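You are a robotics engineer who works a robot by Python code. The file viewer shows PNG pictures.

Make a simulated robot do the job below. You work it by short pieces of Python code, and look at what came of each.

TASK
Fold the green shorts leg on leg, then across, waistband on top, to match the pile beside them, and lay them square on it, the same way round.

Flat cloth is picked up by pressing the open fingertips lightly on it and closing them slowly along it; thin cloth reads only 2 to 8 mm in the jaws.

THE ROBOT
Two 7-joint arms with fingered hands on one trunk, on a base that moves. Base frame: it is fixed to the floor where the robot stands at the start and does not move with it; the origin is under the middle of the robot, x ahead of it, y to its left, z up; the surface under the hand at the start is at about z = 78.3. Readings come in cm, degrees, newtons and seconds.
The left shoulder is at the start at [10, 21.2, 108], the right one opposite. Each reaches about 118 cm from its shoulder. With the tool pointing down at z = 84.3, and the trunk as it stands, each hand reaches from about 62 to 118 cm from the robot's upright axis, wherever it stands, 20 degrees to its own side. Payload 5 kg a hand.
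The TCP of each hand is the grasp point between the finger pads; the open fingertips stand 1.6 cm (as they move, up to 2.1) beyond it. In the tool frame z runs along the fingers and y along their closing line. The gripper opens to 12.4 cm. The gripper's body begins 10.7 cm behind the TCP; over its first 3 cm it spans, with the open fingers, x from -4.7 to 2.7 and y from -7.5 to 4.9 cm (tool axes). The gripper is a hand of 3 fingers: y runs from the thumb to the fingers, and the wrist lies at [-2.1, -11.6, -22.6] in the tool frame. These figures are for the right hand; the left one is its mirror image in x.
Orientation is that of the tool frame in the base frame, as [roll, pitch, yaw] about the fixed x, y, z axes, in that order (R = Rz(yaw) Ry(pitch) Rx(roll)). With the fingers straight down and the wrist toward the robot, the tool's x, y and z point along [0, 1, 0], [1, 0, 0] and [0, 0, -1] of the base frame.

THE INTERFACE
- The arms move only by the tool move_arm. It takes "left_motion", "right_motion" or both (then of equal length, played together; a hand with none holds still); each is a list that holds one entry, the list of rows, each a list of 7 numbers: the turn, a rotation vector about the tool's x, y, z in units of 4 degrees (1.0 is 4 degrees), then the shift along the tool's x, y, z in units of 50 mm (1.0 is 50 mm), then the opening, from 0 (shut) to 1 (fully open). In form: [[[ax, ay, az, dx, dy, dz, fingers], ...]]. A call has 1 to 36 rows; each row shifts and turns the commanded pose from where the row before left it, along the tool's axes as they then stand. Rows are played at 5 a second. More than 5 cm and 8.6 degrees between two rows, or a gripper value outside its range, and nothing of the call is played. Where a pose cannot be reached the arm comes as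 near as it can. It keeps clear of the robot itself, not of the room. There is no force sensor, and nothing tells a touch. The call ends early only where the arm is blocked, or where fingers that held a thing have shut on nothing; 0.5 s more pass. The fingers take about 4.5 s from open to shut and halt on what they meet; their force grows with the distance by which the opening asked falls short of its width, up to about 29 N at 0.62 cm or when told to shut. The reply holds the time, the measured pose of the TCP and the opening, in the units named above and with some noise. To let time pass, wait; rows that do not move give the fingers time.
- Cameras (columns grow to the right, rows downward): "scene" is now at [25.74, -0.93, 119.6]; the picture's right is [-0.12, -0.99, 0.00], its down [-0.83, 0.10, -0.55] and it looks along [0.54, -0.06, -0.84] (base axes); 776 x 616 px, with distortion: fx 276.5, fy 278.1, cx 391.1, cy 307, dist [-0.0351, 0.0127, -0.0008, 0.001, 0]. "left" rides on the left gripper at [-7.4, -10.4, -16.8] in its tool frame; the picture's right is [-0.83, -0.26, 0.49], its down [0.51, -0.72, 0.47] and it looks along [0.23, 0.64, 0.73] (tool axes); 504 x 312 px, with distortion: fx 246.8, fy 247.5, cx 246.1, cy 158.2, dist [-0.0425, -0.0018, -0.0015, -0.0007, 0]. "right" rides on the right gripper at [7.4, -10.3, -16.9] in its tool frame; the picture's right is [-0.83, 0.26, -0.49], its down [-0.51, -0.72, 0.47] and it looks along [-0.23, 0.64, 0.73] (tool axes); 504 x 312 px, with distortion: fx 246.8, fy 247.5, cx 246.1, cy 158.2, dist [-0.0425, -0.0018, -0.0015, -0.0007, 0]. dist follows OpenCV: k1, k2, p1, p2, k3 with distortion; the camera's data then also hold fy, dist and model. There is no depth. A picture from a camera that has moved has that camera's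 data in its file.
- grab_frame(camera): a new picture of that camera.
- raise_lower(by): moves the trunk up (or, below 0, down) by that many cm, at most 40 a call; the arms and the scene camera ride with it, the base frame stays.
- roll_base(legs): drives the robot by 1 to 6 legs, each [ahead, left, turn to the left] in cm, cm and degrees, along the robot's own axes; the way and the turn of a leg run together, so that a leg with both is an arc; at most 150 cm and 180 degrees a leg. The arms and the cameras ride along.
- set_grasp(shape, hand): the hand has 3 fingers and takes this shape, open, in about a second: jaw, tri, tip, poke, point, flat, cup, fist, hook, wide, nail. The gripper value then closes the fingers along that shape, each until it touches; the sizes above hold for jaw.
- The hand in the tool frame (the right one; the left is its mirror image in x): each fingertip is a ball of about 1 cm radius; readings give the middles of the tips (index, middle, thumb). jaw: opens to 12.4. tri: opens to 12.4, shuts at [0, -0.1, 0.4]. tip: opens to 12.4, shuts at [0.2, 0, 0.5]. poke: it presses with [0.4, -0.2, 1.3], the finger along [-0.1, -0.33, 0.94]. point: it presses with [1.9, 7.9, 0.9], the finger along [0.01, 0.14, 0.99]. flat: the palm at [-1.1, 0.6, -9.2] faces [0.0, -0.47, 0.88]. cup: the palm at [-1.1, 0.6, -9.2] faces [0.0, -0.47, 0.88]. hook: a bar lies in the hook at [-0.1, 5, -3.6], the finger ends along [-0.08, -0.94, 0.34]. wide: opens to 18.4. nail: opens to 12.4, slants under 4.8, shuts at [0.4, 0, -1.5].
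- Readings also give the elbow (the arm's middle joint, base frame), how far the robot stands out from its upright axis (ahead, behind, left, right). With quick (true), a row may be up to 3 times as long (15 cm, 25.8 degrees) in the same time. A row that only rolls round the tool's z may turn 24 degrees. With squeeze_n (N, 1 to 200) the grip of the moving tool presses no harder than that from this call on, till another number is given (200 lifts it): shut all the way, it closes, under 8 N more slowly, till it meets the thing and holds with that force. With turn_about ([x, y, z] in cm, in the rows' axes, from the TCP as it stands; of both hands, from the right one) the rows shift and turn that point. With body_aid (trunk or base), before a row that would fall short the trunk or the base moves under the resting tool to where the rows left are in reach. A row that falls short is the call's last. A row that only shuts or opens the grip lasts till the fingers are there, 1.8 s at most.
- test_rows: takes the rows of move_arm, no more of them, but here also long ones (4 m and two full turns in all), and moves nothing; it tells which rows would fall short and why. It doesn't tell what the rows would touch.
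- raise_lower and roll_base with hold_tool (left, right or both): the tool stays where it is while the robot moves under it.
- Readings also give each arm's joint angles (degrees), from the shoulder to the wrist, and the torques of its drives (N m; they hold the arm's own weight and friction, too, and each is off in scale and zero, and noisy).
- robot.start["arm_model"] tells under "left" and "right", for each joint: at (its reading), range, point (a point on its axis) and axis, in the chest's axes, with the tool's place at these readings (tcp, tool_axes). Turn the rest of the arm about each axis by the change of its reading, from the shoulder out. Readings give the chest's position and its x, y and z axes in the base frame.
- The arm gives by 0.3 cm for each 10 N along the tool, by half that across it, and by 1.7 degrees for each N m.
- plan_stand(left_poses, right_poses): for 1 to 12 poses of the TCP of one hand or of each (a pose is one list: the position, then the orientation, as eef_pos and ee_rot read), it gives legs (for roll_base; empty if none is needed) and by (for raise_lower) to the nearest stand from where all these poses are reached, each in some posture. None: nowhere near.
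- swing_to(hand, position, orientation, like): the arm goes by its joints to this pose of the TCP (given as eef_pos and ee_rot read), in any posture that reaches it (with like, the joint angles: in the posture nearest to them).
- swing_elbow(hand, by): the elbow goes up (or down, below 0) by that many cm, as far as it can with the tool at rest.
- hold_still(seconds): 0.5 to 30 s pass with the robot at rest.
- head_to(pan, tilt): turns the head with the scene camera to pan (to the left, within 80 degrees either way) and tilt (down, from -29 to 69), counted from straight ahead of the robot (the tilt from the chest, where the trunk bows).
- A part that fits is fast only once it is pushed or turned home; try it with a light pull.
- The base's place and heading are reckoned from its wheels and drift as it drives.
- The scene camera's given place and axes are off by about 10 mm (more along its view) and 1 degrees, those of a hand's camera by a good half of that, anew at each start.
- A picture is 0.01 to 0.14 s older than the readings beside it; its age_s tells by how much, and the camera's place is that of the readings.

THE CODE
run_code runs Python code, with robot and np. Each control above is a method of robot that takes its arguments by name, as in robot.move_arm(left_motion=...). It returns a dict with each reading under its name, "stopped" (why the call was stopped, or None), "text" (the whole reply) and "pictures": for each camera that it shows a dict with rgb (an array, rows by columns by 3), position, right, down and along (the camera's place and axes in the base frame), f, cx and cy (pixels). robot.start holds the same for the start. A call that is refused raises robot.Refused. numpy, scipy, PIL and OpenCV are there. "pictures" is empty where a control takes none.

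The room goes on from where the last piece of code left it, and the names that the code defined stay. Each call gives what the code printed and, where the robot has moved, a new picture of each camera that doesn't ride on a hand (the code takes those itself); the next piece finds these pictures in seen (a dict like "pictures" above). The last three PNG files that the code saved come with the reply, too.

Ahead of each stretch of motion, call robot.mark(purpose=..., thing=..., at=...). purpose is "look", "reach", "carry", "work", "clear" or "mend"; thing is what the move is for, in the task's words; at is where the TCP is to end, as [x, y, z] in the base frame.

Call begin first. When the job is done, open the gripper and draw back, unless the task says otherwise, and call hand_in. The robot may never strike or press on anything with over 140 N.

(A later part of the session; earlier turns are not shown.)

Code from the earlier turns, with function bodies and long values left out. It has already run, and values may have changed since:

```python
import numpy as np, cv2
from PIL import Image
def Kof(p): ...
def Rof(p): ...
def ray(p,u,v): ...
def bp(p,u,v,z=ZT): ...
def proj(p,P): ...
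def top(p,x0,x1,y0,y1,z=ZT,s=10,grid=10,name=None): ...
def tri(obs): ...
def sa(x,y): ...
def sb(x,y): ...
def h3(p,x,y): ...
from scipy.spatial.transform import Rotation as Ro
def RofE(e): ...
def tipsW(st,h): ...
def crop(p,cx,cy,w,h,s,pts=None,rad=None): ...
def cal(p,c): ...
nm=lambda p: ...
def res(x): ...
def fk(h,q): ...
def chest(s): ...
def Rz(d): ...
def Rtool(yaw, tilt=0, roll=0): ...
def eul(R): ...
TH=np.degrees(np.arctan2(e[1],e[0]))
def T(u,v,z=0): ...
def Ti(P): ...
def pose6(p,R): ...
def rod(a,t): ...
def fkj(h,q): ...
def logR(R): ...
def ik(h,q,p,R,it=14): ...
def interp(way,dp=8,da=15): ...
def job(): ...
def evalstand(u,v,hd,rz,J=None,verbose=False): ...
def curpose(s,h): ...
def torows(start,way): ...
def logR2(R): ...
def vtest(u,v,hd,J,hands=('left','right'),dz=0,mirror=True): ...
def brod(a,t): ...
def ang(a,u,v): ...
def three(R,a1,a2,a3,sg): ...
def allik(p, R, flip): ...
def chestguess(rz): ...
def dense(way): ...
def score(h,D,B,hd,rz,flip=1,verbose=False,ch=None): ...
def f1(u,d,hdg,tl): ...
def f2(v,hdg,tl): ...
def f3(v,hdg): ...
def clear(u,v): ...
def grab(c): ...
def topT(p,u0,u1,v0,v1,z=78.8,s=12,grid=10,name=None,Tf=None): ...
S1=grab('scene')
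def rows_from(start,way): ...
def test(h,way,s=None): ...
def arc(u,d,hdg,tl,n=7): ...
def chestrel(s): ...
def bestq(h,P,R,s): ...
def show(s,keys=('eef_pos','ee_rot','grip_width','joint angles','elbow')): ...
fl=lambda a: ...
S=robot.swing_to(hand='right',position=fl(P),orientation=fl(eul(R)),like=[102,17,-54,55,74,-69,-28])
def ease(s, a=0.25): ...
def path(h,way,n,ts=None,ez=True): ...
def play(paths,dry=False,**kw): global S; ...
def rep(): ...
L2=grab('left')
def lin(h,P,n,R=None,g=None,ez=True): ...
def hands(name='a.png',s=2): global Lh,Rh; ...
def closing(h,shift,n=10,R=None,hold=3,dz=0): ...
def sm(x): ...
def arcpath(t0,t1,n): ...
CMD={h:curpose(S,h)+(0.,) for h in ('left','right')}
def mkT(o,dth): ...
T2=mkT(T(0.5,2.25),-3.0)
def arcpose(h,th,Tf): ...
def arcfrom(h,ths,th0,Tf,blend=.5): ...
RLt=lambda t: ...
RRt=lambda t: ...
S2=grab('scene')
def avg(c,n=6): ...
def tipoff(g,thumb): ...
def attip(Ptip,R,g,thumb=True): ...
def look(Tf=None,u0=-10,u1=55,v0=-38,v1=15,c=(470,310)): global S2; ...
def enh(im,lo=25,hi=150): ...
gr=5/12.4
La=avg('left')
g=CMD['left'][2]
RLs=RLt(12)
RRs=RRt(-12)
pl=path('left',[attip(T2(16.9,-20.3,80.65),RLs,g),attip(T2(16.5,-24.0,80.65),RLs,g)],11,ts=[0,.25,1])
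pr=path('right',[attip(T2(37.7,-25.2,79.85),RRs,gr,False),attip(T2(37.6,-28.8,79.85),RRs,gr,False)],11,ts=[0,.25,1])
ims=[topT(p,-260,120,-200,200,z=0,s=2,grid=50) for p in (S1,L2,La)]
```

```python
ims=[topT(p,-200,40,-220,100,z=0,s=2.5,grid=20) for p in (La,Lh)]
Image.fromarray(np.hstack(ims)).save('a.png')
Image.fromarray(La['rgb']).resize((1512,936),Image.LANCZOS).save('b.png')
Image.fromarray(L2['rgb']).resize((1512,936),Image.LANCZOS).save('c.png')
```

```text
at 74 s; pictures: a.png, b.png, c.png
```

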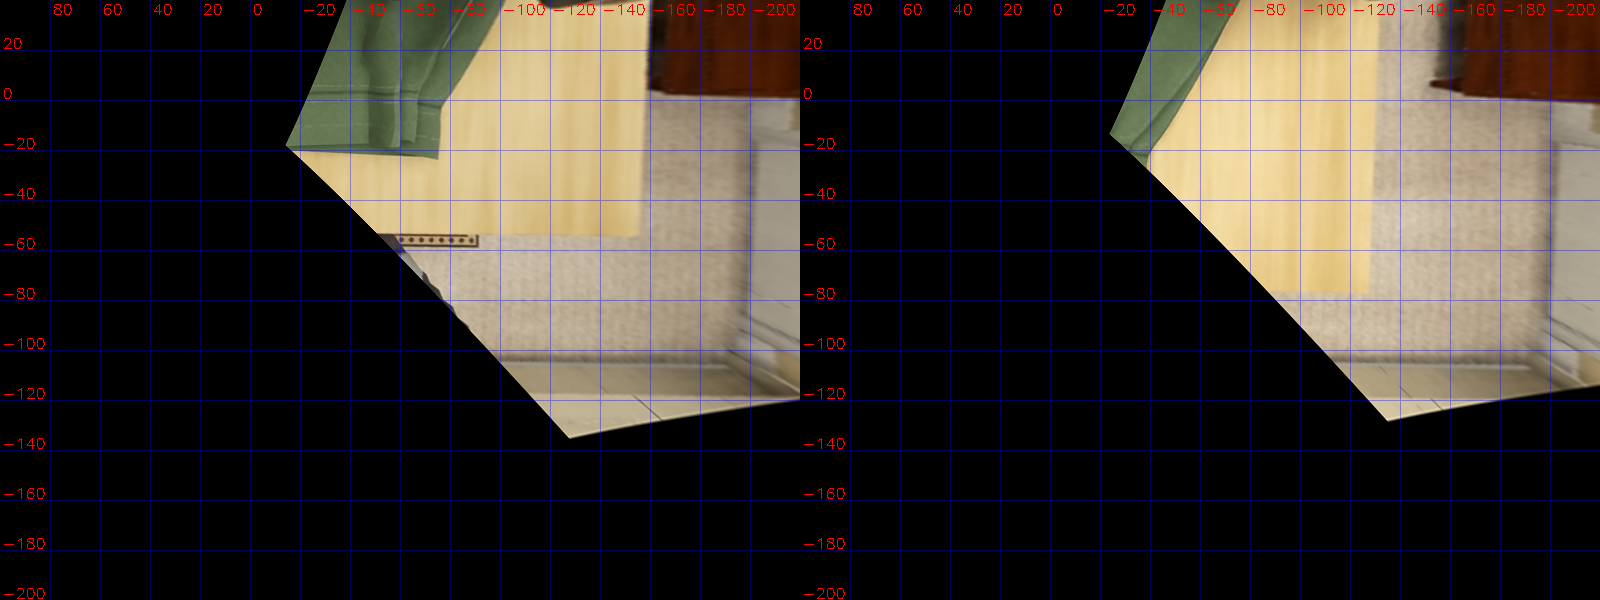

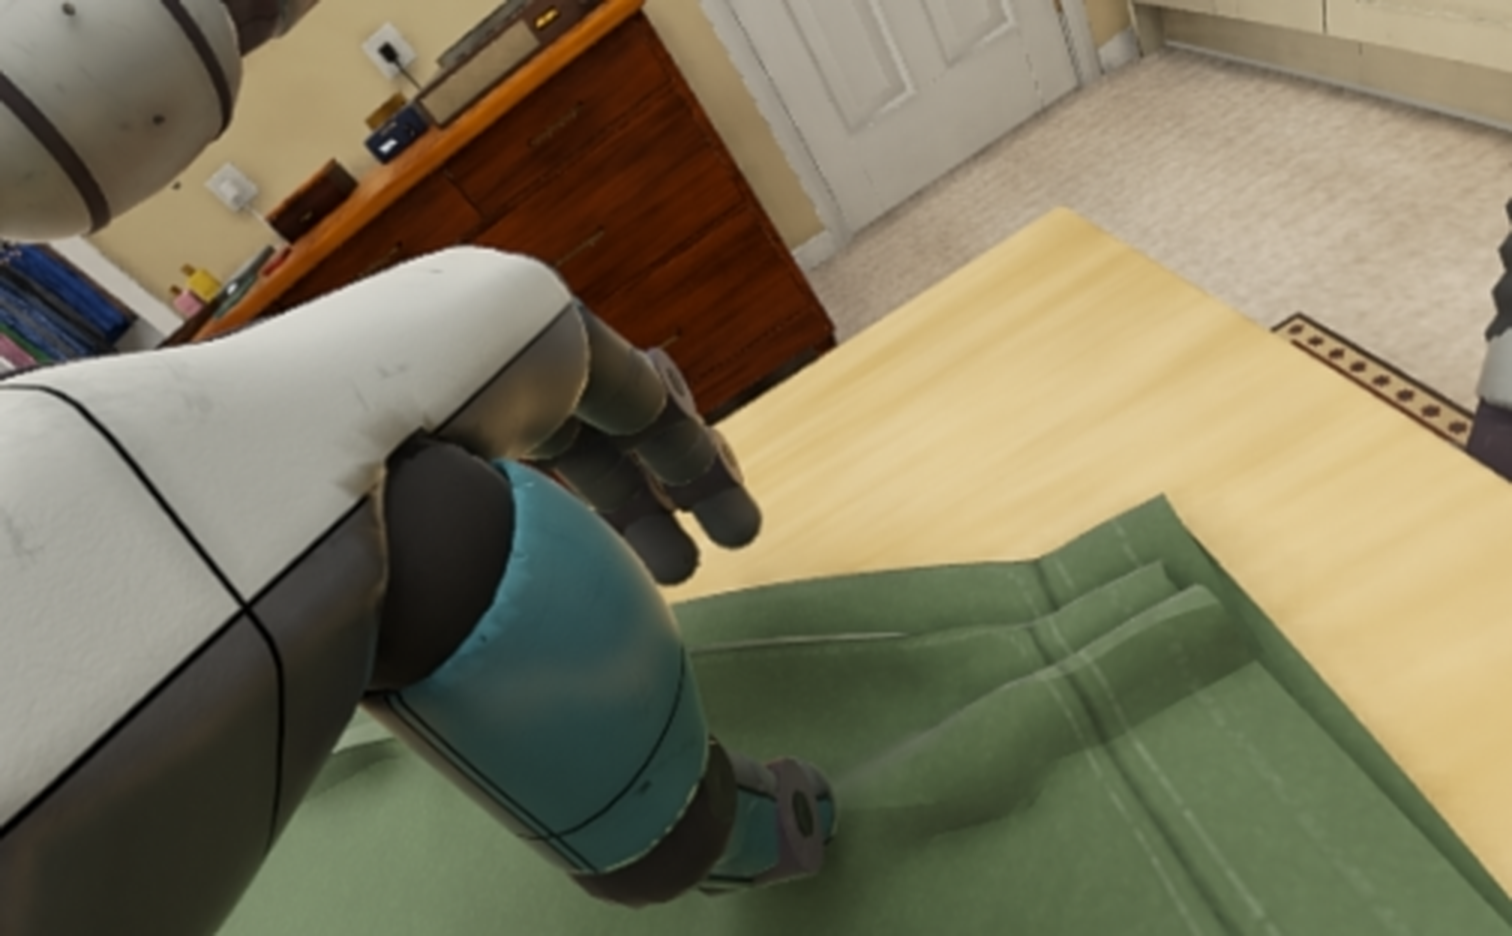

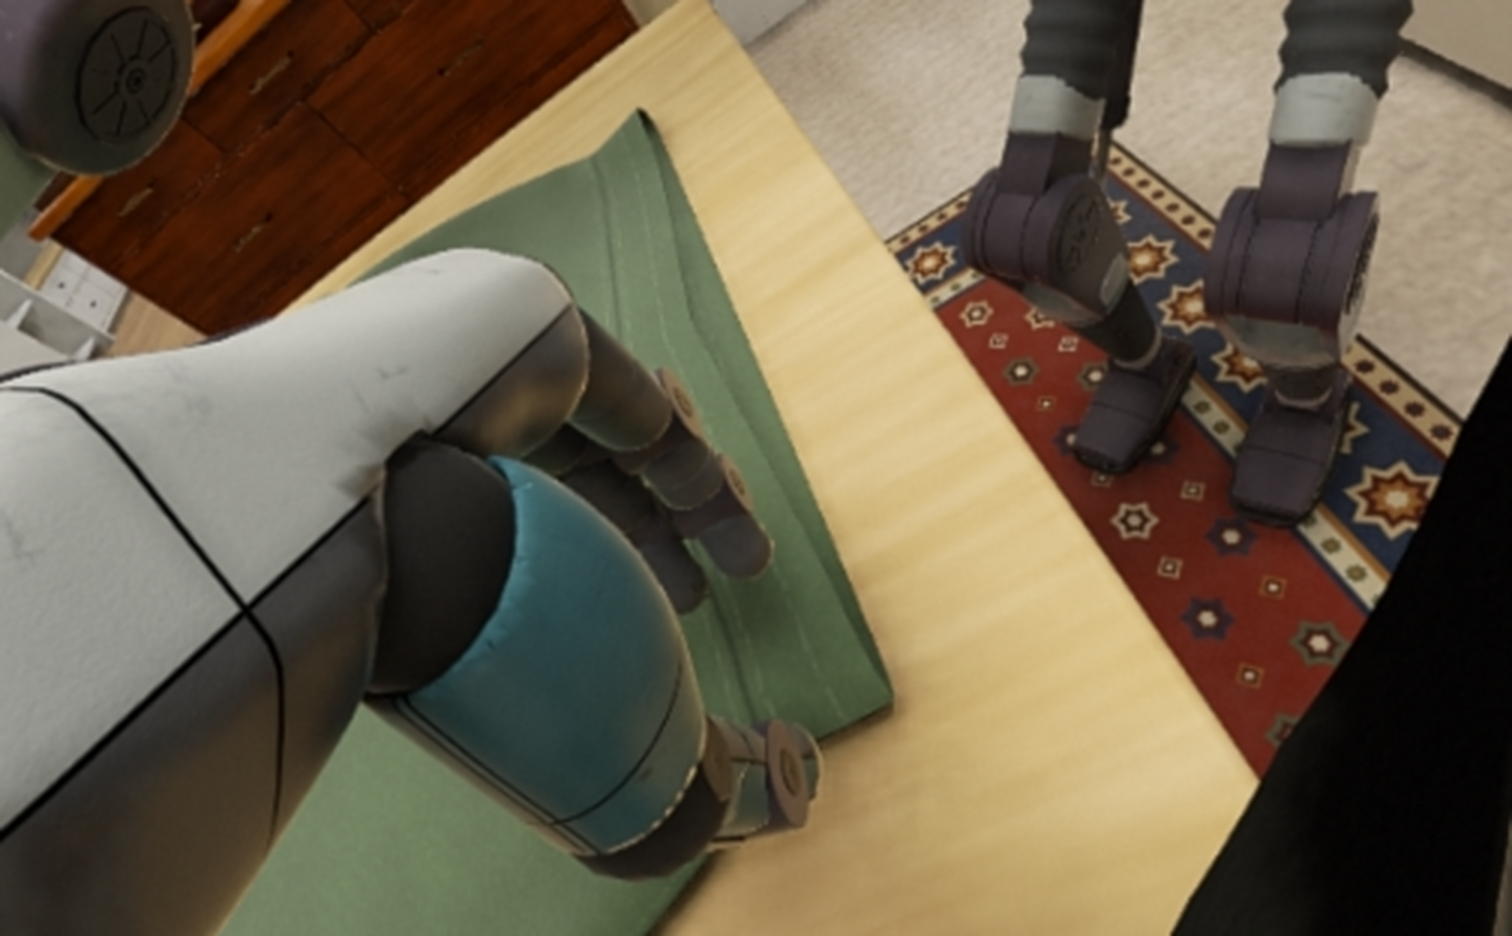

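```python
def chestguess(rz):
    return np.array([8.44-2.05*rz/11,0,109.18+10.3*rz/11]),Ro.from_euler('y',36.5-5.5*rz/11,degrees=True).as_matrix()
def RH(h,t,hd=0): # t>0: fingertips point along +u
    return Rtool(TH+hd,t) if h=='left' else Rtool(TH+hd+180,-t)
def seq2(h,v):
    return dense([(T(-1.5,v,82),RH(h,-5)),(T(-13,v,81),RH(h,-5)),(T(-9.5,v,79),RH(h,50)),(T(-26,v,96),RH(h,40)),(T(-11,v,102),RH(h,5)),(T(13,v,82),RH(h,-40)),(T(19,v,88),RH(h,-30))])
def seq3(h,v):
    return dense([(T(-15,v,84),RH(h,45)),(T(-9,v,79),RH(h,50)),(T(2,v,107),RH(h,20))])
PHD=15.4
def pn(a,b,z): return T(59,7,z)+Rz(TH+PHD)@np.array([a,b,0])
def seq4(h,v):
    return dense([(pn(22,v,107),RH(h,20,PHD)),(pn(2,v,83.5),RH(h,50,PHD)),(pn(-5,v,84),RH(h,50,PHD))])
for nme,vl,vr,vl3,vr3 in (('left near',-15,-3.5,-24,-4),('left far',-3.5,-15,-4,-24)):
    D=[('left',seq2('left',vl)),('right',seq2('right',vr)),('left',seq3('left',vl3)),('right',seq3('right',vr3))];out=[]
    for u,v in ((-30,-68),(-30,-78),(-18,-68),(-18,-78),(-8,-68),(-8,-78),(2,-68),(2,-78),(12,-72),(12,-80)):
        for hd in (65,80,90,100,112):
            for rz in (11,20): out.append(((u,v,hd,rz),[int(score(h,d,T(u,v),TH+hd,rz,1)) for h,d in D]))
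    print(nme)
    for o in sorted(out,key=lambda o:-min(o[1]))[:8]: print('  ',o)
    D=[('left',seq4('left',vl3)),('right',seq4('right',vr3))];out=[]
    for u in (45,55,65,75,85):
      for v in (-58,-65,-72):
        for hd in (80,90,100,112):
            for rz in (11,20): out.append(((u,v,hd,rz),[int(score(h,d,T(u,v),TH+hd,rz,1)) for h,d in D]))
    for o in sorted(out,key=lambda o:-min(o[1]))[:5]: print('  lay',o)
```

```text
left near
   ((12, -72, 112, 20), [19, 26, 21, 34])
   ((-8, -78, 90, 20), [18, 19, 21, 28])
   ((2, -78, 100, 20), [18, 19, 22, 29])
   ((-18, -78, 80, 20), [18, 17, 20, 26])
   ((2, -68, 100, 20), [22, 24, 16, 33])
   ((12, -72, 112, 11), [17, 26, 16, 30])
   ((2, -78, 100, 11), [15, 21, 17, 30])
   ((12, -80, 112, 11), [15, 23, 16, 31])
  lay ((45, -65, 80, 20), [33, 32])
  lay ((45, -65, 90, 20), [27, 32])
  lay ((45, -58, 90, 20), [26, 31])
  lay ((45, -72, 80, 11), [28, 26])
  lay ((45, -65, 90, 11), [24, 24])
left far
   ((-18, -68, 80, 20), [18, 26, 22, 16])
   ((-30, -68, 65, 20), [16, 22, 15, 29])
   ((-8, -68, 80, 11), [16, 15, 17, 15])
   ((-8, -68, 80, 20), [21, 15, 20, 19])
   ((2, -68, 90, 20), [22, 14, 21, 17])
   ((12, -72, 100, 11), [17, 14, 18, 22])
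   ((2, -78, 90, 11), [14, 13, 15, 24])
   ((12, -72, 100, 20), [25, 13, 27, 23])
  lay ((85, -72, 112, 20), [28, 30])
  lay ((75, -72, 112, 20), [26, 30])
  lay ((75, -72, 100, 20), [25, 30])
  lay ((55, -72, 90, 20), [23, 30])
  lay ((65, -72, 100, 20), [23, 30])
at 74 s; pictures: none, as the robot has not moved
```

```python
D=[('left',seq2('left',-14)),('right',seq2('right',-3)),('left',seq3('left',-23)),('right',seq3('right',-3))]
for stn in ((0,-76,100),(0,-73,100),(-4,-75,96),(4,-74,104)):
    for rz in (11,17): print(stn,rz,[int(score(h,d,T(*stn[:2]),TH+stn[2],rz,1)) for h,d in D])
ST=(1,-75,101)
x,y,hd=S['robot x, y, heading'];B0=np.array([x,y,0])
def via(P,R,stn):
    M=Rz(hd-(TH+stn[2]));return B0+M@(P-T(*stn[:2])),M@R
pL,RL_=via(T(-14,-15,95),RH('left',-3),ST);pR,RR_=via(T(10,-3,95),RH('right',-3),ST)
print(Ti(pL),Ti(pR))
cl,cr=CMD['left'],CMD['right']
pl=path('left',[(cl[0]+[0,0,4],cl[1],cl[2]),(pL,RL_,0.8)],20,ts=[0,.17,1])
pr=path('right',[(cr[0]+[0,0,4],cr[1],cr[2]),(pR,RR_,0.8)],20,ts=[0,.17,1])
play(dict(left=pl,right=pr),dry=True)
```

```text
(0, -76, 100) 11 [16, 24, 15, 31]
(0, -76, 100) 17 [17, 24, 19, 33]
(0, -73, 100) 11 [16, 25, 15, 31]
(0, -73, 100) 17 [17, 25, 20, 33]
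(-4, -75, 96) 11 [16, 24, 15, 32]
(-4, -75, 96) 17 [16, 24, 19, 33]
(4, -74, 104) 11 [16, 25, 16, 31]
(4, -74, 104) 17 [17, 25, 19, 33]
[10.58 14.02  0.  ] [31.3  -3.04  0.  ]
left 20 max step cm 4.90 deg 2.47
right 20 max step cm 3.53 deg 2.47
every row is in reach
at 74 s; pictures: scene
```

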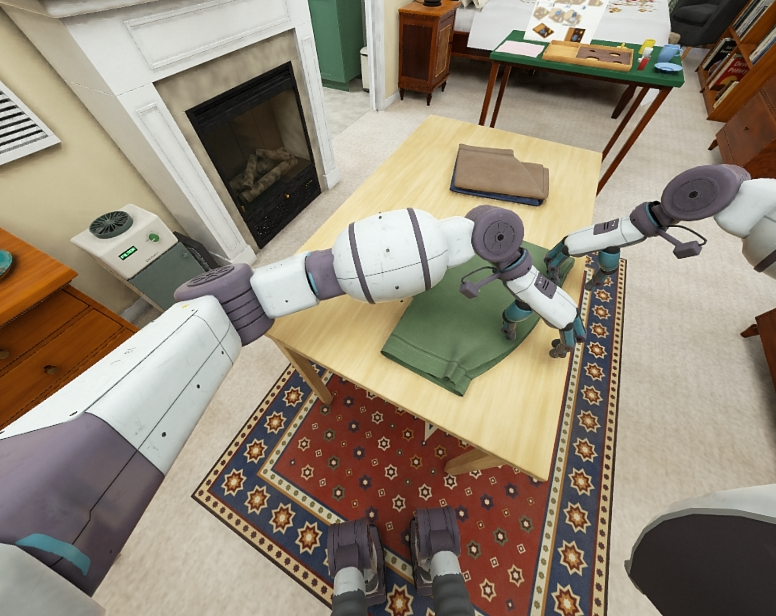

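```python
pl=path('left',[(cl[0]+[0,0,4],cl[1],cl[2]),(pL,RL_,0.8)],23,ts=[0,.15,1])
pr=path('right',[(cr[0]+[0,0,4],cr[1],cr[2]),(pR,RR_,0.8)],23,ts=[0,.15,1])
robot.mark(purpose='clear',thing='green shorts, after the leg-on-leg fold',at=fl(pL))
play(dict(left=pl,right=pr))
look(u0=-12,u1=56)
SA=S2
```

```text
t 78.8 stopped None
left T [10.57 14.06] z 95.0 err [-0.    0.04  0.  ] [-0.2  0.   0.2] w 9.79 tips [[-0.99, 5.88, 0.44], [1.65, 5.88, 0.4], [0.14, -5.97, 0.43]] 
    q [102.5, 41.8, -67.0, 110.9, 100.2, -76.3, -35.5] tq [37.19, 2.88, 18.06, 1.9, 0.64, 0.85, 0.2] el [42.21, 57.5, 107.69]
right T [31.12 -3.05] z 95.07 err [-0.17  0.07  0.07] [0.1 0.1 0.2] w 10.08 tips [[0.92, 5.79, 0.48], [-1.58, 5.88, 0.47], [-0.02, -6.1, 0.41]] 
    q [76.9, 48.2, -29.8, 104.5, 92.8, -87.2, -38.0] tq [26.35, 17.42, 8.85, 9.9, 1.6, 1.35, -0.1] el [50.1, -48.88, 97.5]
at 79 s; pictures: scene, a.png, b.png, c.png
```

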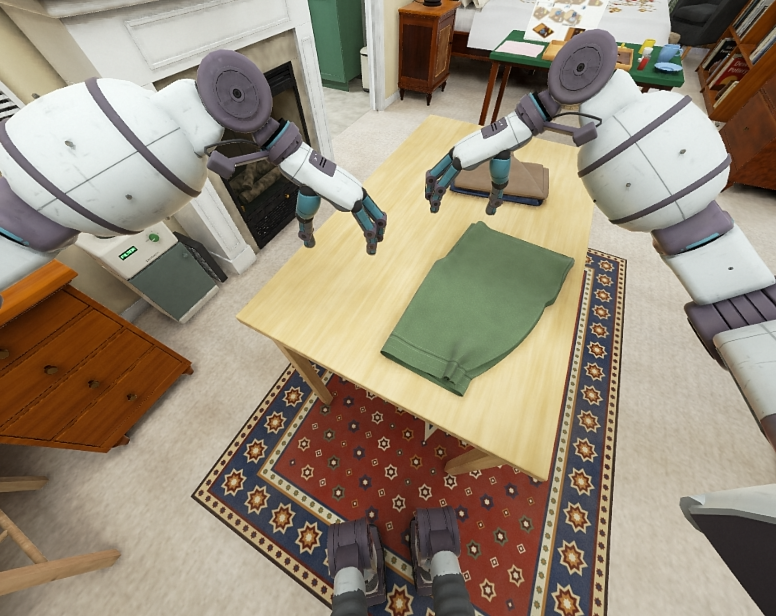

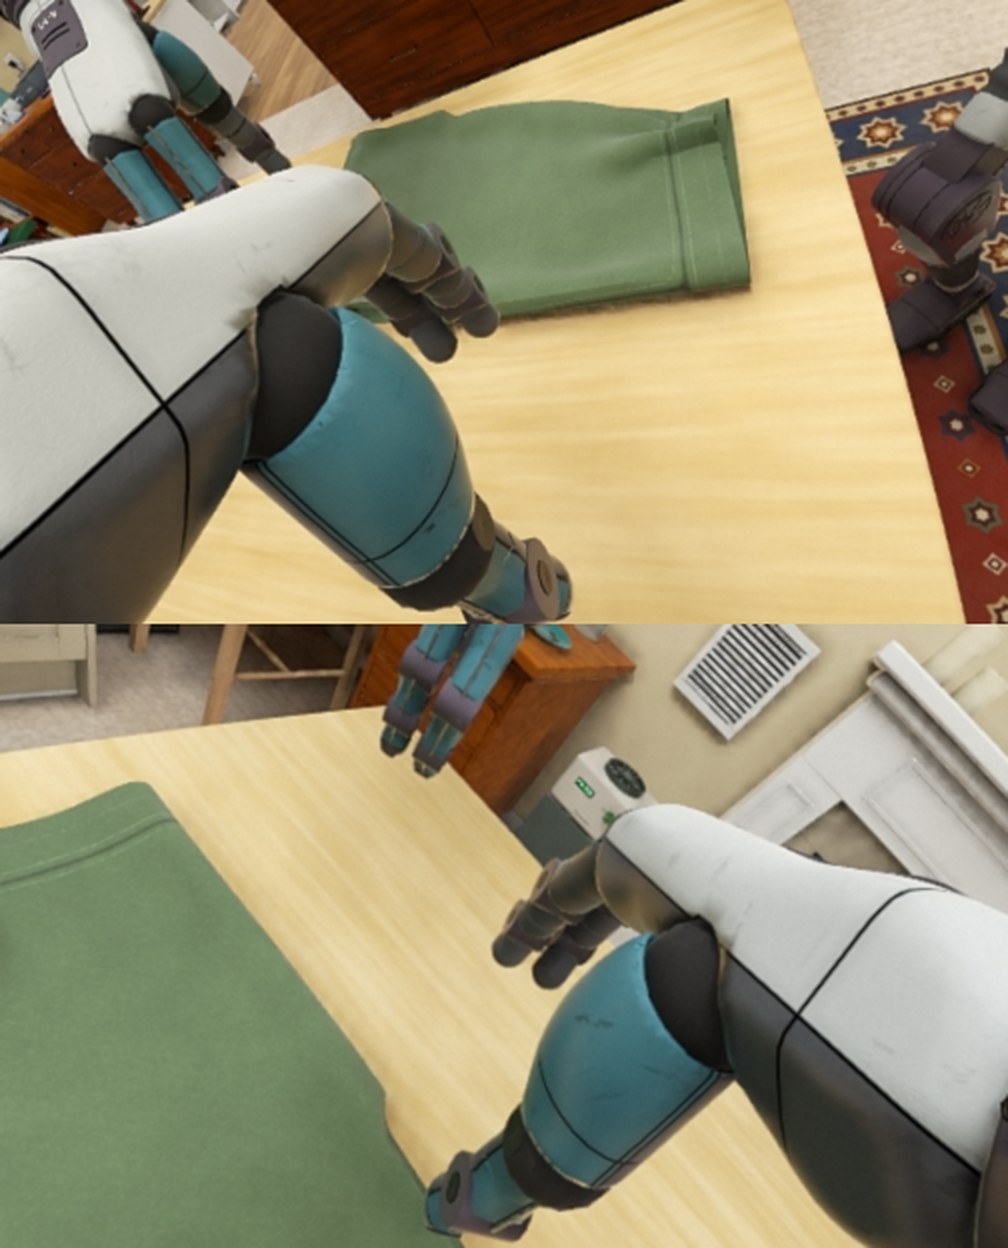

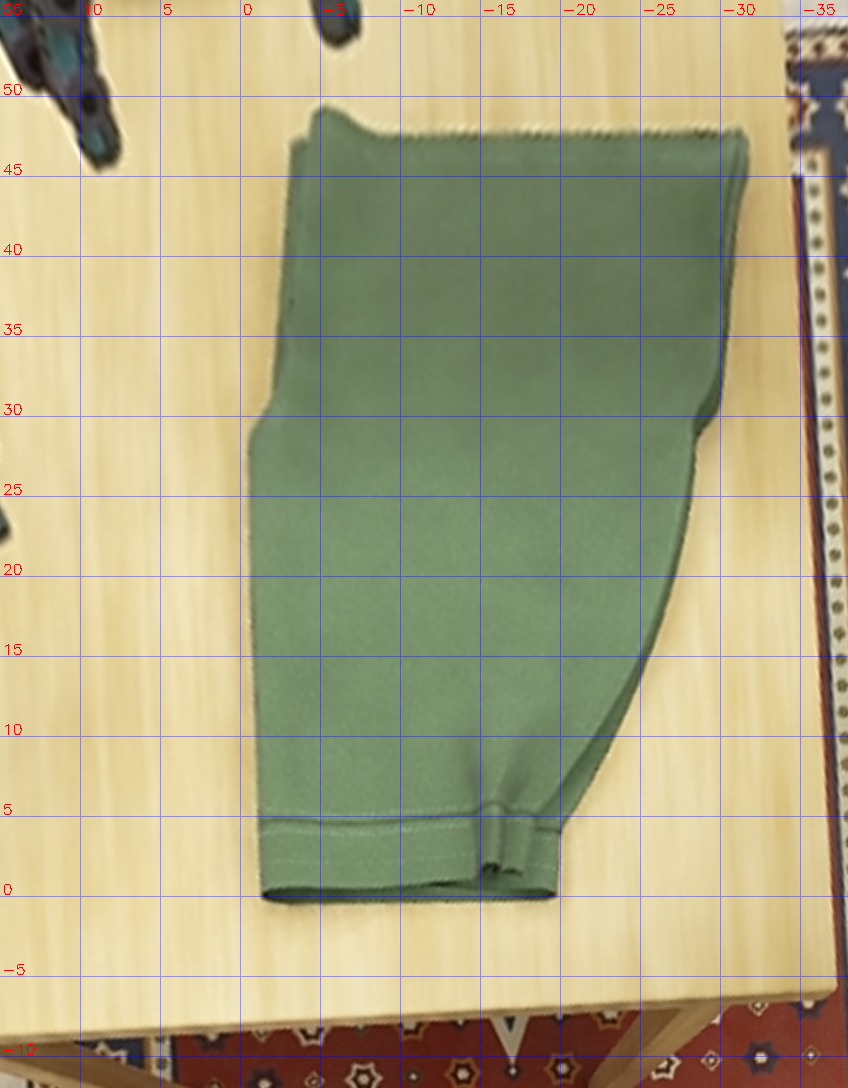

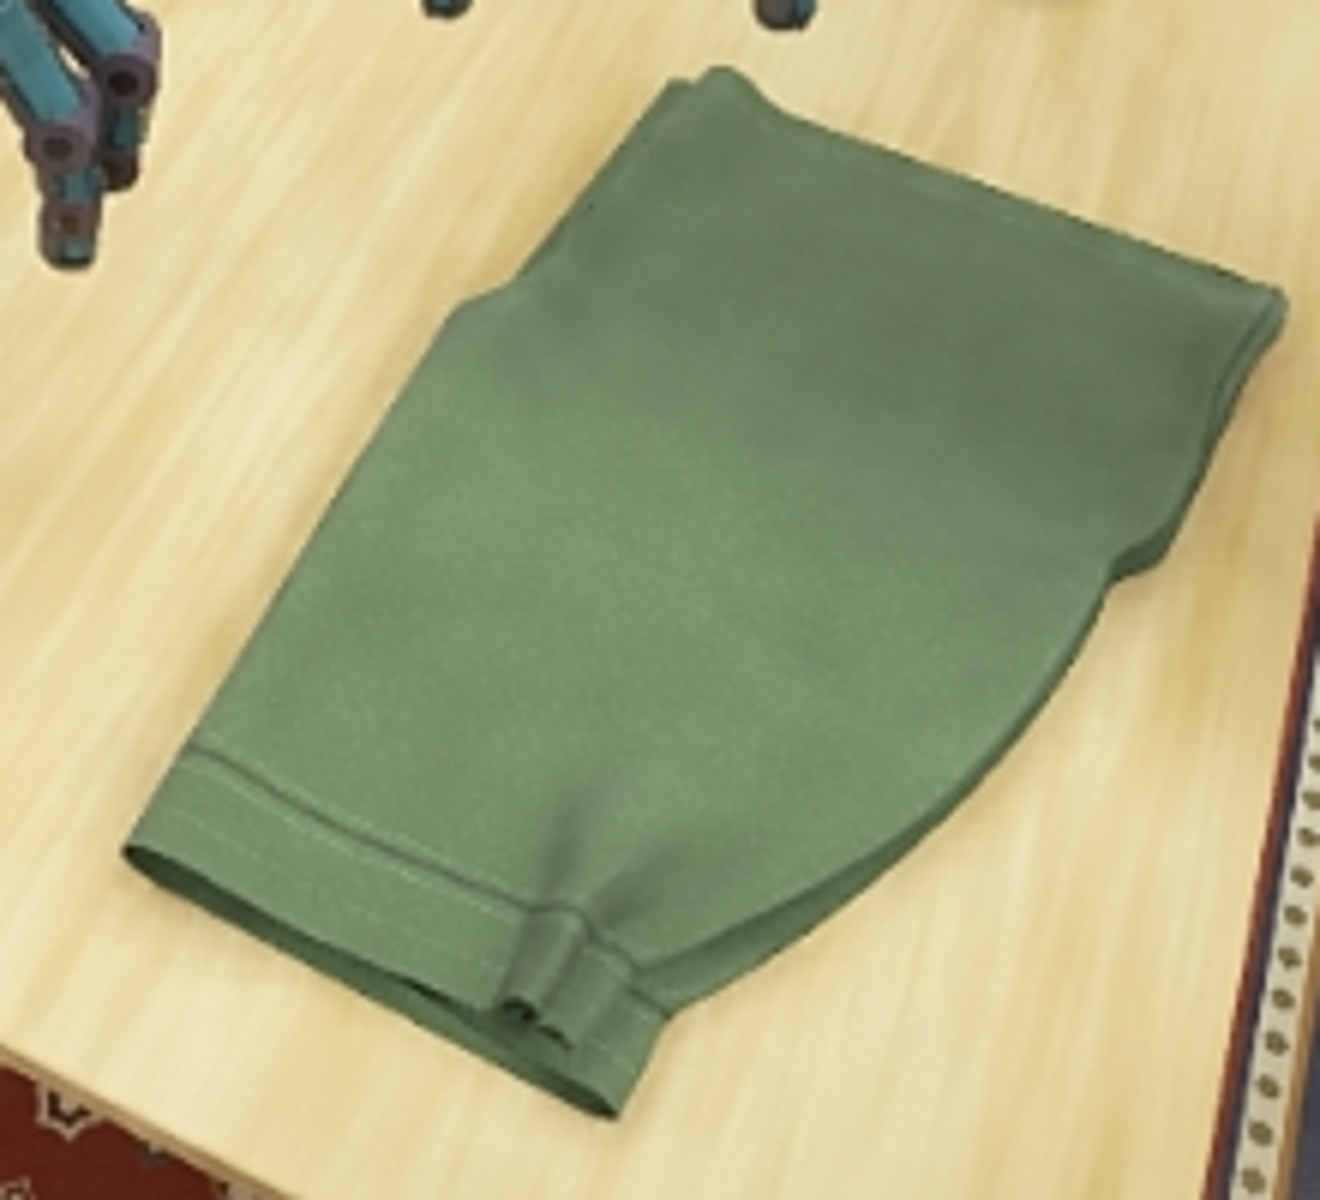

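```python
def legs_to(stns):
    x,y,hd=S['robot x, y, heading'];p=np.array([x,y,0.]);L=[]
    for P,h in stns:
        d=h-hd;b=Rz(-(hd+d/2))@(P-p)/np.sinc(d/360);L.append([float(b[0]),float(b[1]),float(d)]);p,hd=P,h
    return L
LG=legs_to([(T(-31,-60),TH+66),(T(1,-75),TH+101)]);print(LG)
robot.mark(purpose='reach',thing='green shorts, waistband',at=fl(T(-14,-15,95)))
S=robot.roll_base(legs=LG);print(S['stopped'],S['robot x, y, heading'],Ti(S['robot x, y, heading']),S['robot x, y, heading'][2]-TH)
CMD={h:curpose(S,h)+(CMD[h][2],) for h in ('left','right')};rep()
hands();S2=avg('scene',3);topT(S2,-15,115,-40,40,s=10,grid=5,name='b.png');
```

```text
[[-23.46315627920017, -28.743306399547354, 31.039885274113058], [-11.45840315526288, -34.01881659912429, 35.0]]
None [21.22, -62.03, 76.0] [  1.1  -74.15   0.  ] 101.16011472588694
t 85.0 stopped None
left T [-14.17 -14.2 ] z 95.01 err [0. 0. 0.] [0. 0. 0.] w 9.79 tips [[-0.99, 5.88, 0.44], [1.65, 5.88, 0.4], [0.14, -5.97, 0.43]] 
    q [102.5, 41.8, -67.0, 110.9, 100.2, -76.2, -35.5] tq [37.94, 1.81, 17.91, 0.86, 0.63, 0.76, 0.39] el [-17.19, -6.7, 107.72]
right T [ 9.76 -2.24] z 95.08 err [0. 0. 0.] [0. 0. 0.] w 10.08 tips [[0.92, 5.79, 0.48], [-1.58, 5.88, 0.47], [-0.02, -6.1, 0.41]] 
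    q [76.9, 48.2, -29.8, 104.5, 92.8, -87.2, -38.0] tq [25.84, 16.59, 8.98, 8.01, 1.76, 1.45, -0.05] el [83.42, -42.21, 97.5]
at 85 s; pictures: scene, a.png, b.png
```

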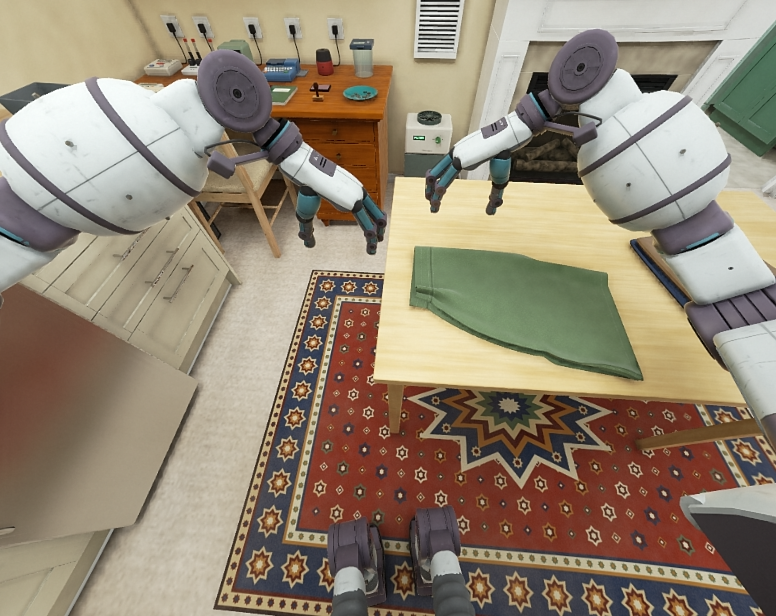

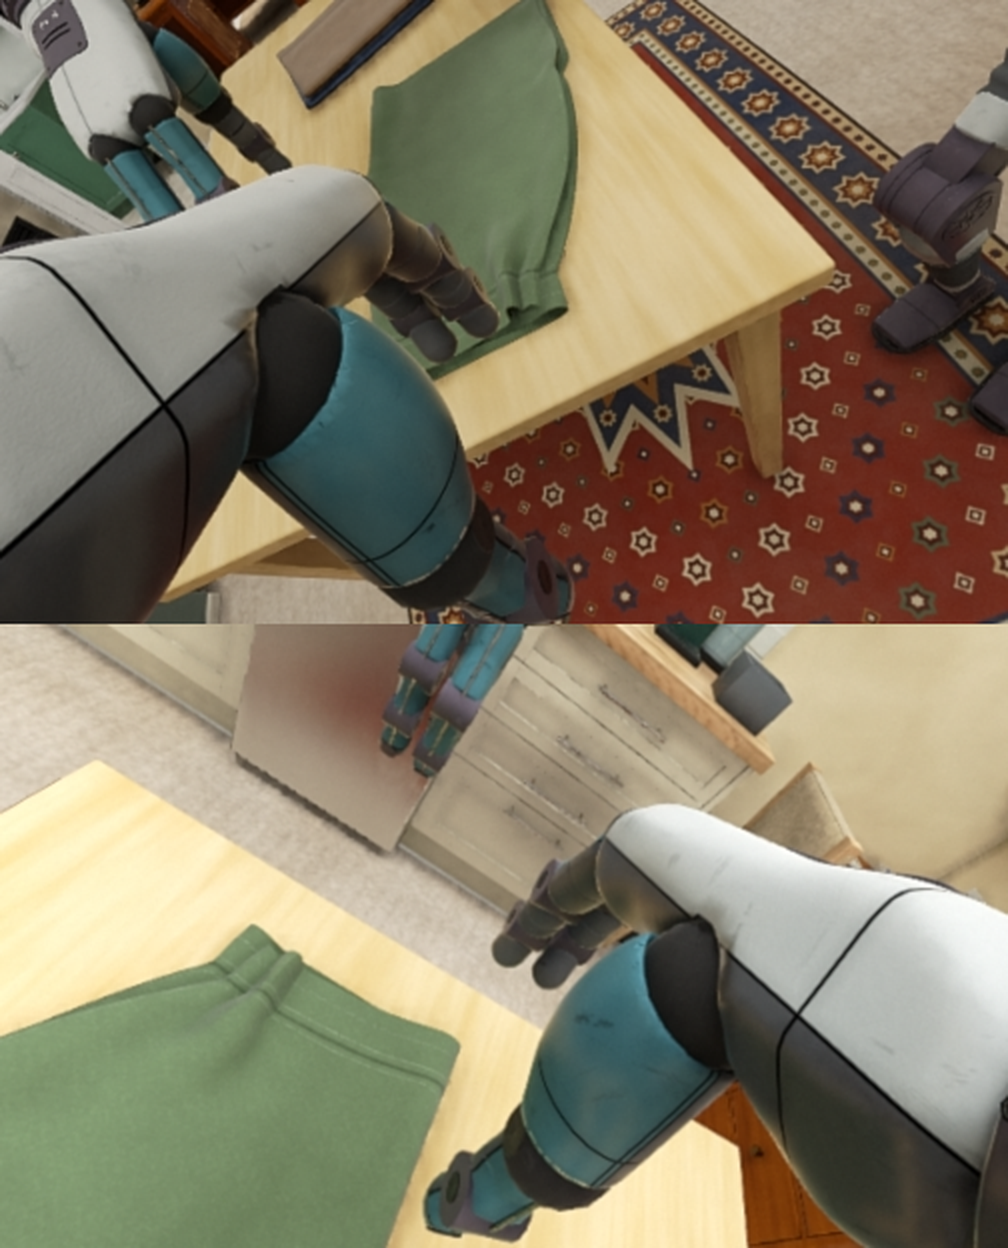

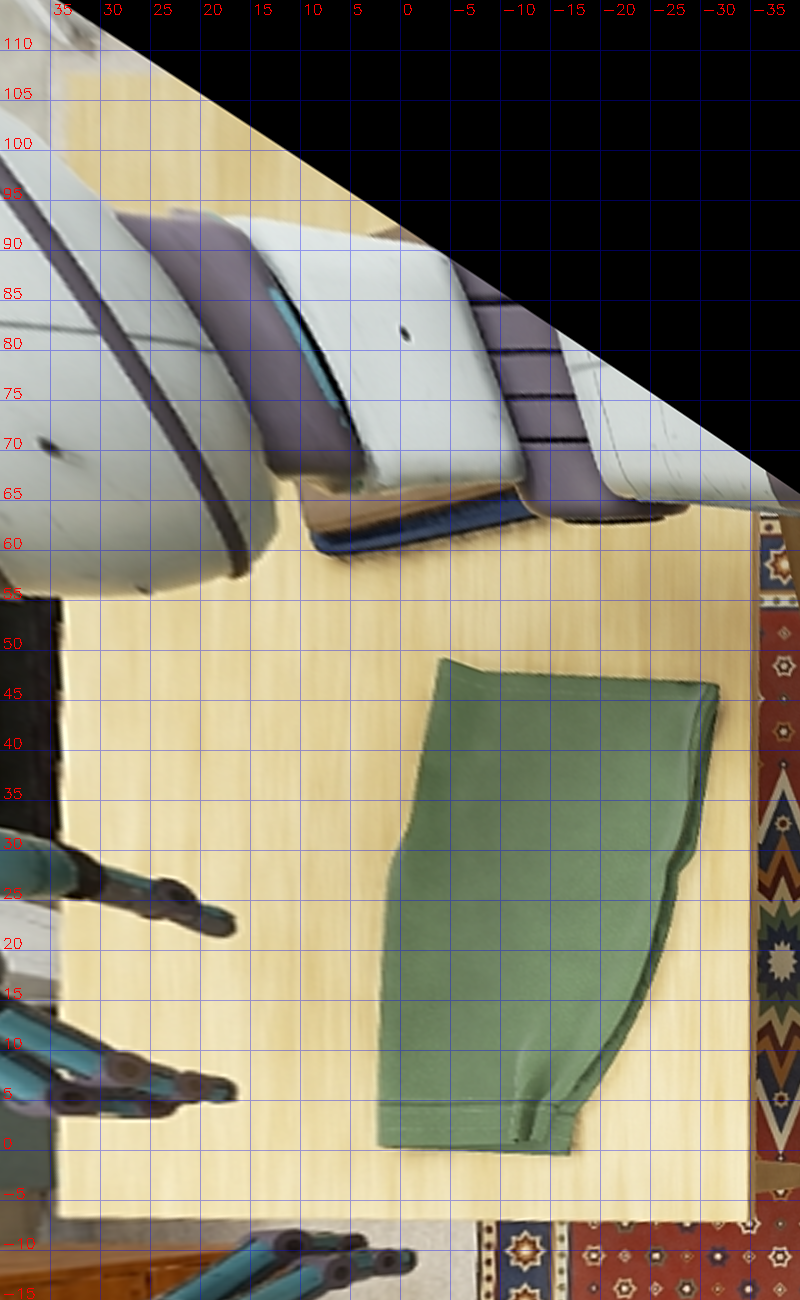

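```python
def tipP(h,P,t,g,upper=True,hd=0):
    # place the digit on the +u side (upper) or the other one at P
    thumb=(h=='right')==upper
    return attip(P,RH(h,t,hd),g,thumb)
VL,VR=-12.3,-1.8;gD=0.8
pl=path('left',[tipP('left',T(6,VL,84),-4,gD),tipP('left',T(6.3,VL,80.6),-4,gD)],13,ts=[0,.72,1])
pr=path('right',[tipP('right',T(6.5,VR,84),-4,gD),tipP('right',T(6.5,VR,80.0),-4,gD)],13,ts=[0,.72,1])
play(dict(left=pl,right=pr),dry=True)
# test the whole cross fold
def fold2way(h,v): return [tipP(h,T(6.3,v,80.5),-4,gD),tipP(h,T(-5.3,v,80.5),-4,gD),tipP(h,T(-4.5,v,82),50,gD),(T(-8.8,v,79.5),RH(h,52),0),(T(-17,v,88),RH(h,50),0),(T(-26,v,96),RH(h,40),0),(T(-19,v,101),RH(h,25),0),(T(-10,v,101),RH(h,5),0),(T(3,v,93),RH(h,-25),0),(T(12,v,82.5),RH(h,-40),0),(T(18,v,86),RH(h,-40),.3)]
print(robot.test_rows(left_motion=[torows(CMD['left'][:2],fold2way('left',VL))],right_motion=[torows(CMD['right'][:2],fold2way('right',VR))])['text'])
```

```text
left 13 max step cm 3.19 deg 0.19
right 13 max step cm 2.34 deg 0.14
every row is in reach
every row is in reach
left fingertips at the last pose, as now bent (base frame): [[66.2, -15.9, 81.8], [67.3, -13.6, 81.8], [58.4, -11.1, 89.5]]
right fingertips at the last pose, as now bent (base frame): [[62.6, -2.5, 89.4], [63.6, -0.2, 89.4], [71.2, -5.6, 81.9]]
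at 85 s; pictures: scene
```

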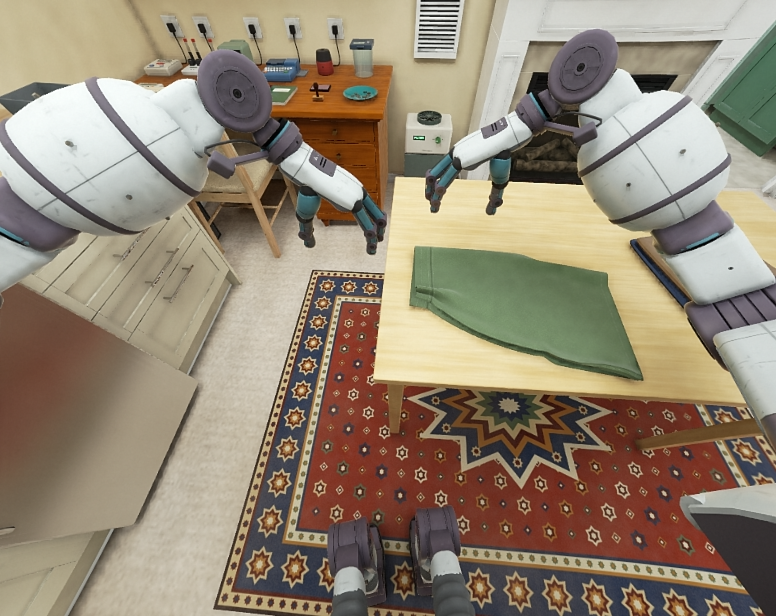

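```python
robot.mark(purpose='reach',thing='green shorts, behind the waistband',at=fl(pl[-1][0]))
play(dict(left=pl,right=pr))
hands()
```

```text
t 88.1 stopped None
left T [  0.37 -12.31] z 81.44 err [-0.03  0.    0.01] [-0.13 -0.27  0.06] w 9.84 tips [[-0.78, 6.04, 0.49], [1.65, 5.88, 0.4], [0.14, -5.97, 0.43]] 
    q [96.4, 26.2, -76.3, 103.5, 85.1, -67.7, -30.2] tq [39.01, -1.05, 17.37, 4.54, 0.49, 0.87, 0.28] el [-5.1, -5.1, 100.62]
right T [ 0.58 -1.8 ] z 80.84 err [-0.01  0.    0.01] [-0.08 -0.18  0.06] w 10.08 tips [[0.92, 5.79, 0.48], [-1.58, 5.88, 0.47], [-0.02, -6.1, 0.41]] 
    q [70.4, 39.5, -36.8, 100.1, 81.3, -77.2, -40.8] tq [26.23, 13.11, 8.0, 12.69, 1.64, 1.25, -0.15] el [77.99, -40.29, 90.6]
at 88 s; pictures: scene, a.png
```

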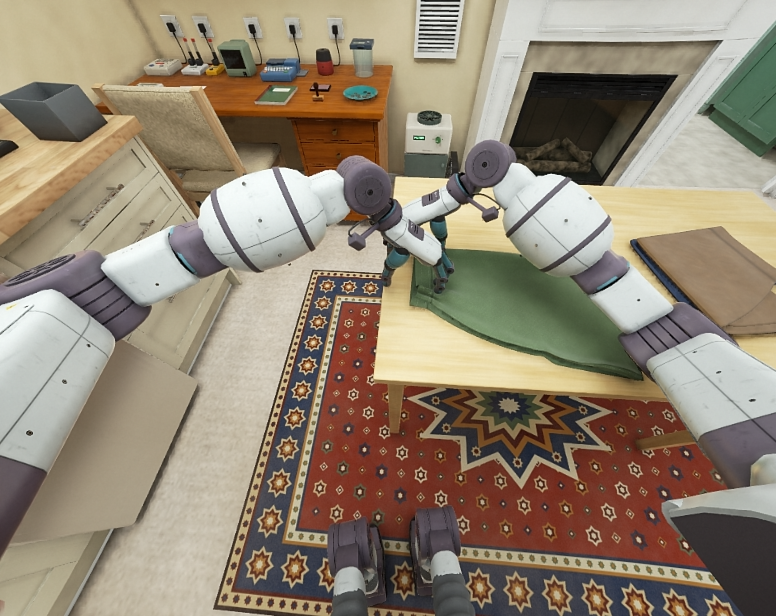

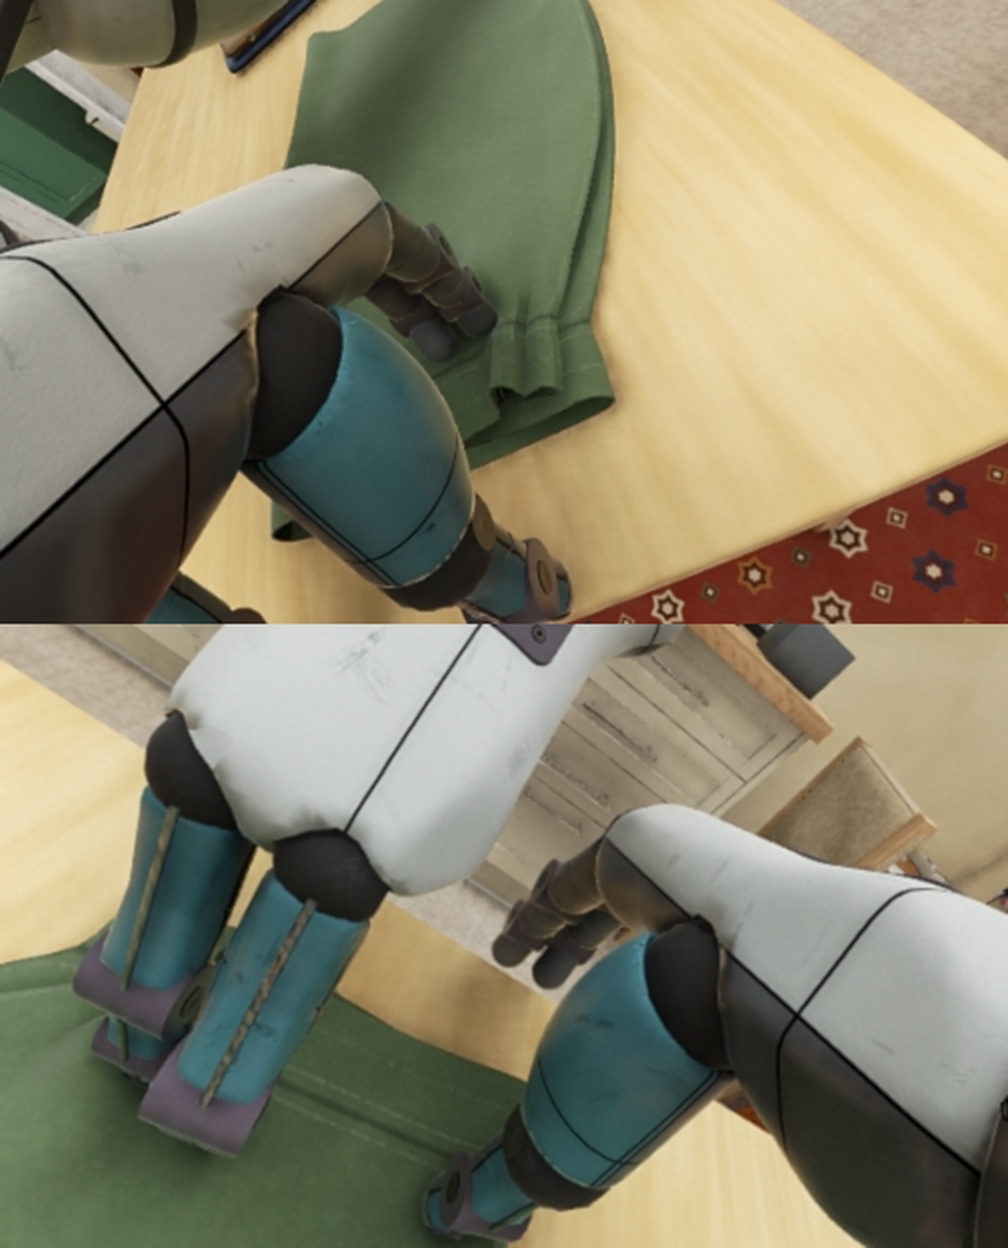

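```python
ZL,ZR=80.3,79.55
play(dict(left=path('left',[tipP('left',T(6.3,VL,ZL),-4,gD)],2),right=path('right',[tipP('right',T(6.5,VR,ZR),-4,gD)],2)))
```

```text
t 88.9 stopped None
left T [  0.38 -12.32] z 81.3 err [-0.02 -0.01  0.17] [-0.12 -0.5   0.16] w 9.82 tips [[-0.81, 5.9, 0.5], [1.47, 5.85, 0.47], [0.14, -5.97, 0.43]] 
    q [96.1, 26.3, -76.3, 103.4, 85.0, -67.4, -30.3] tq [37.09, -1.13, 16.78, 5.01, 0.42, 0.55, 0.31] el [-5.22, -5.19, 100.5]
right T [ 0.56 -1.83] z 80.42 err [-0.04 -0.02  0.04] [-0.04 -0.31  0.16] w 10.08 tips [[0.92, 5.79, 0.48], [-1.58, 5.88, 0.47], [-0.02, -6.1, 0.41]] 
    q [70.2, 39.4, -36.9, 99.9, 81.1, -77.0, -41.1] tq [26.57, 13.14, 8.69, 12.2, 1.54, 1.06, 0.06] el [77.9, -40.39, 90.49]
at 89 s; pictures: scene
```

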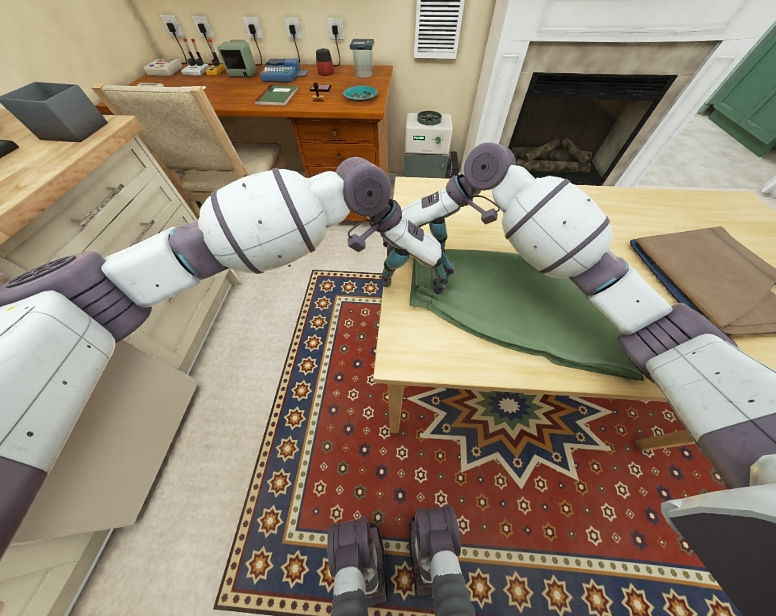

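```python
Sb=avg('scene',3);Lb=grab('left')
ZR=79.2
robot.mark(purpose='work',thing='green shorts, slide the waistband over the table edge',at=fl(tipP('left',T(-5.3,VL,ZL),-4,gD)[0]))
pl=path('left',[tipP('left',T(6.25,VL,ZL),-4,gD),tipP('left',T(3.0,VL,ZL),-4,gD)],8,ts=[0,.2,1])
pr=path('right',[tipP('right',T(6.45,VR,ZR),-4,gD),tipP('right',T(3.2,VR,ZR),-4,gD)],8,ts=[0,.2,1])
play(dict(left=pl,right=pr))
hands();S2=avg('scene',3)
Image.fromarray(np.hstack([topT(Sb,-15,55,-38,10,s=13,grid=5),topT(S2,-15,55,-38,10,s=13,grid=5)])).save('b.png')
```

```text
t 91.0 stopped None
left T [ -2.82 -12.38] z 81.28 err [ 0.04 -0.11  0.15] [-0.12 -0.5   0.06] w 9.82 tips [[-0.85, 5.92, 0.55], [1.59, 5.9, 0.34], [0.14, -5.97, 0.43]] 
    q [96.0, 29.7, -76.0, 104.3, 86.9, -67.4, -33.1] tq [38.08, 0.66, 15.86, 3.31, 0.19, 0.03, 0.29] el [-7.98, -5.59, 101.01]
right T [-2.58 -1.81] z 80.19 err [ 0.11 -0.06  0.16] [-0.3  -0.63  0.06] w 9.84 tips [[0.92, 5.79, 0.48], [-1.58, 5.88, 0.47], [0.01, -5.99, 0.24]] 
    q [71.5, 36.4, -38.7, 99.0, 78.6, -77.0, -39.0] tq [26.12, 10.8, 6.81, 12.91, 1.55, 1.75, -0.17] el [76.29, -38.39, 90.1]
at 91 s; pictures: scene, a.png, b.png
```

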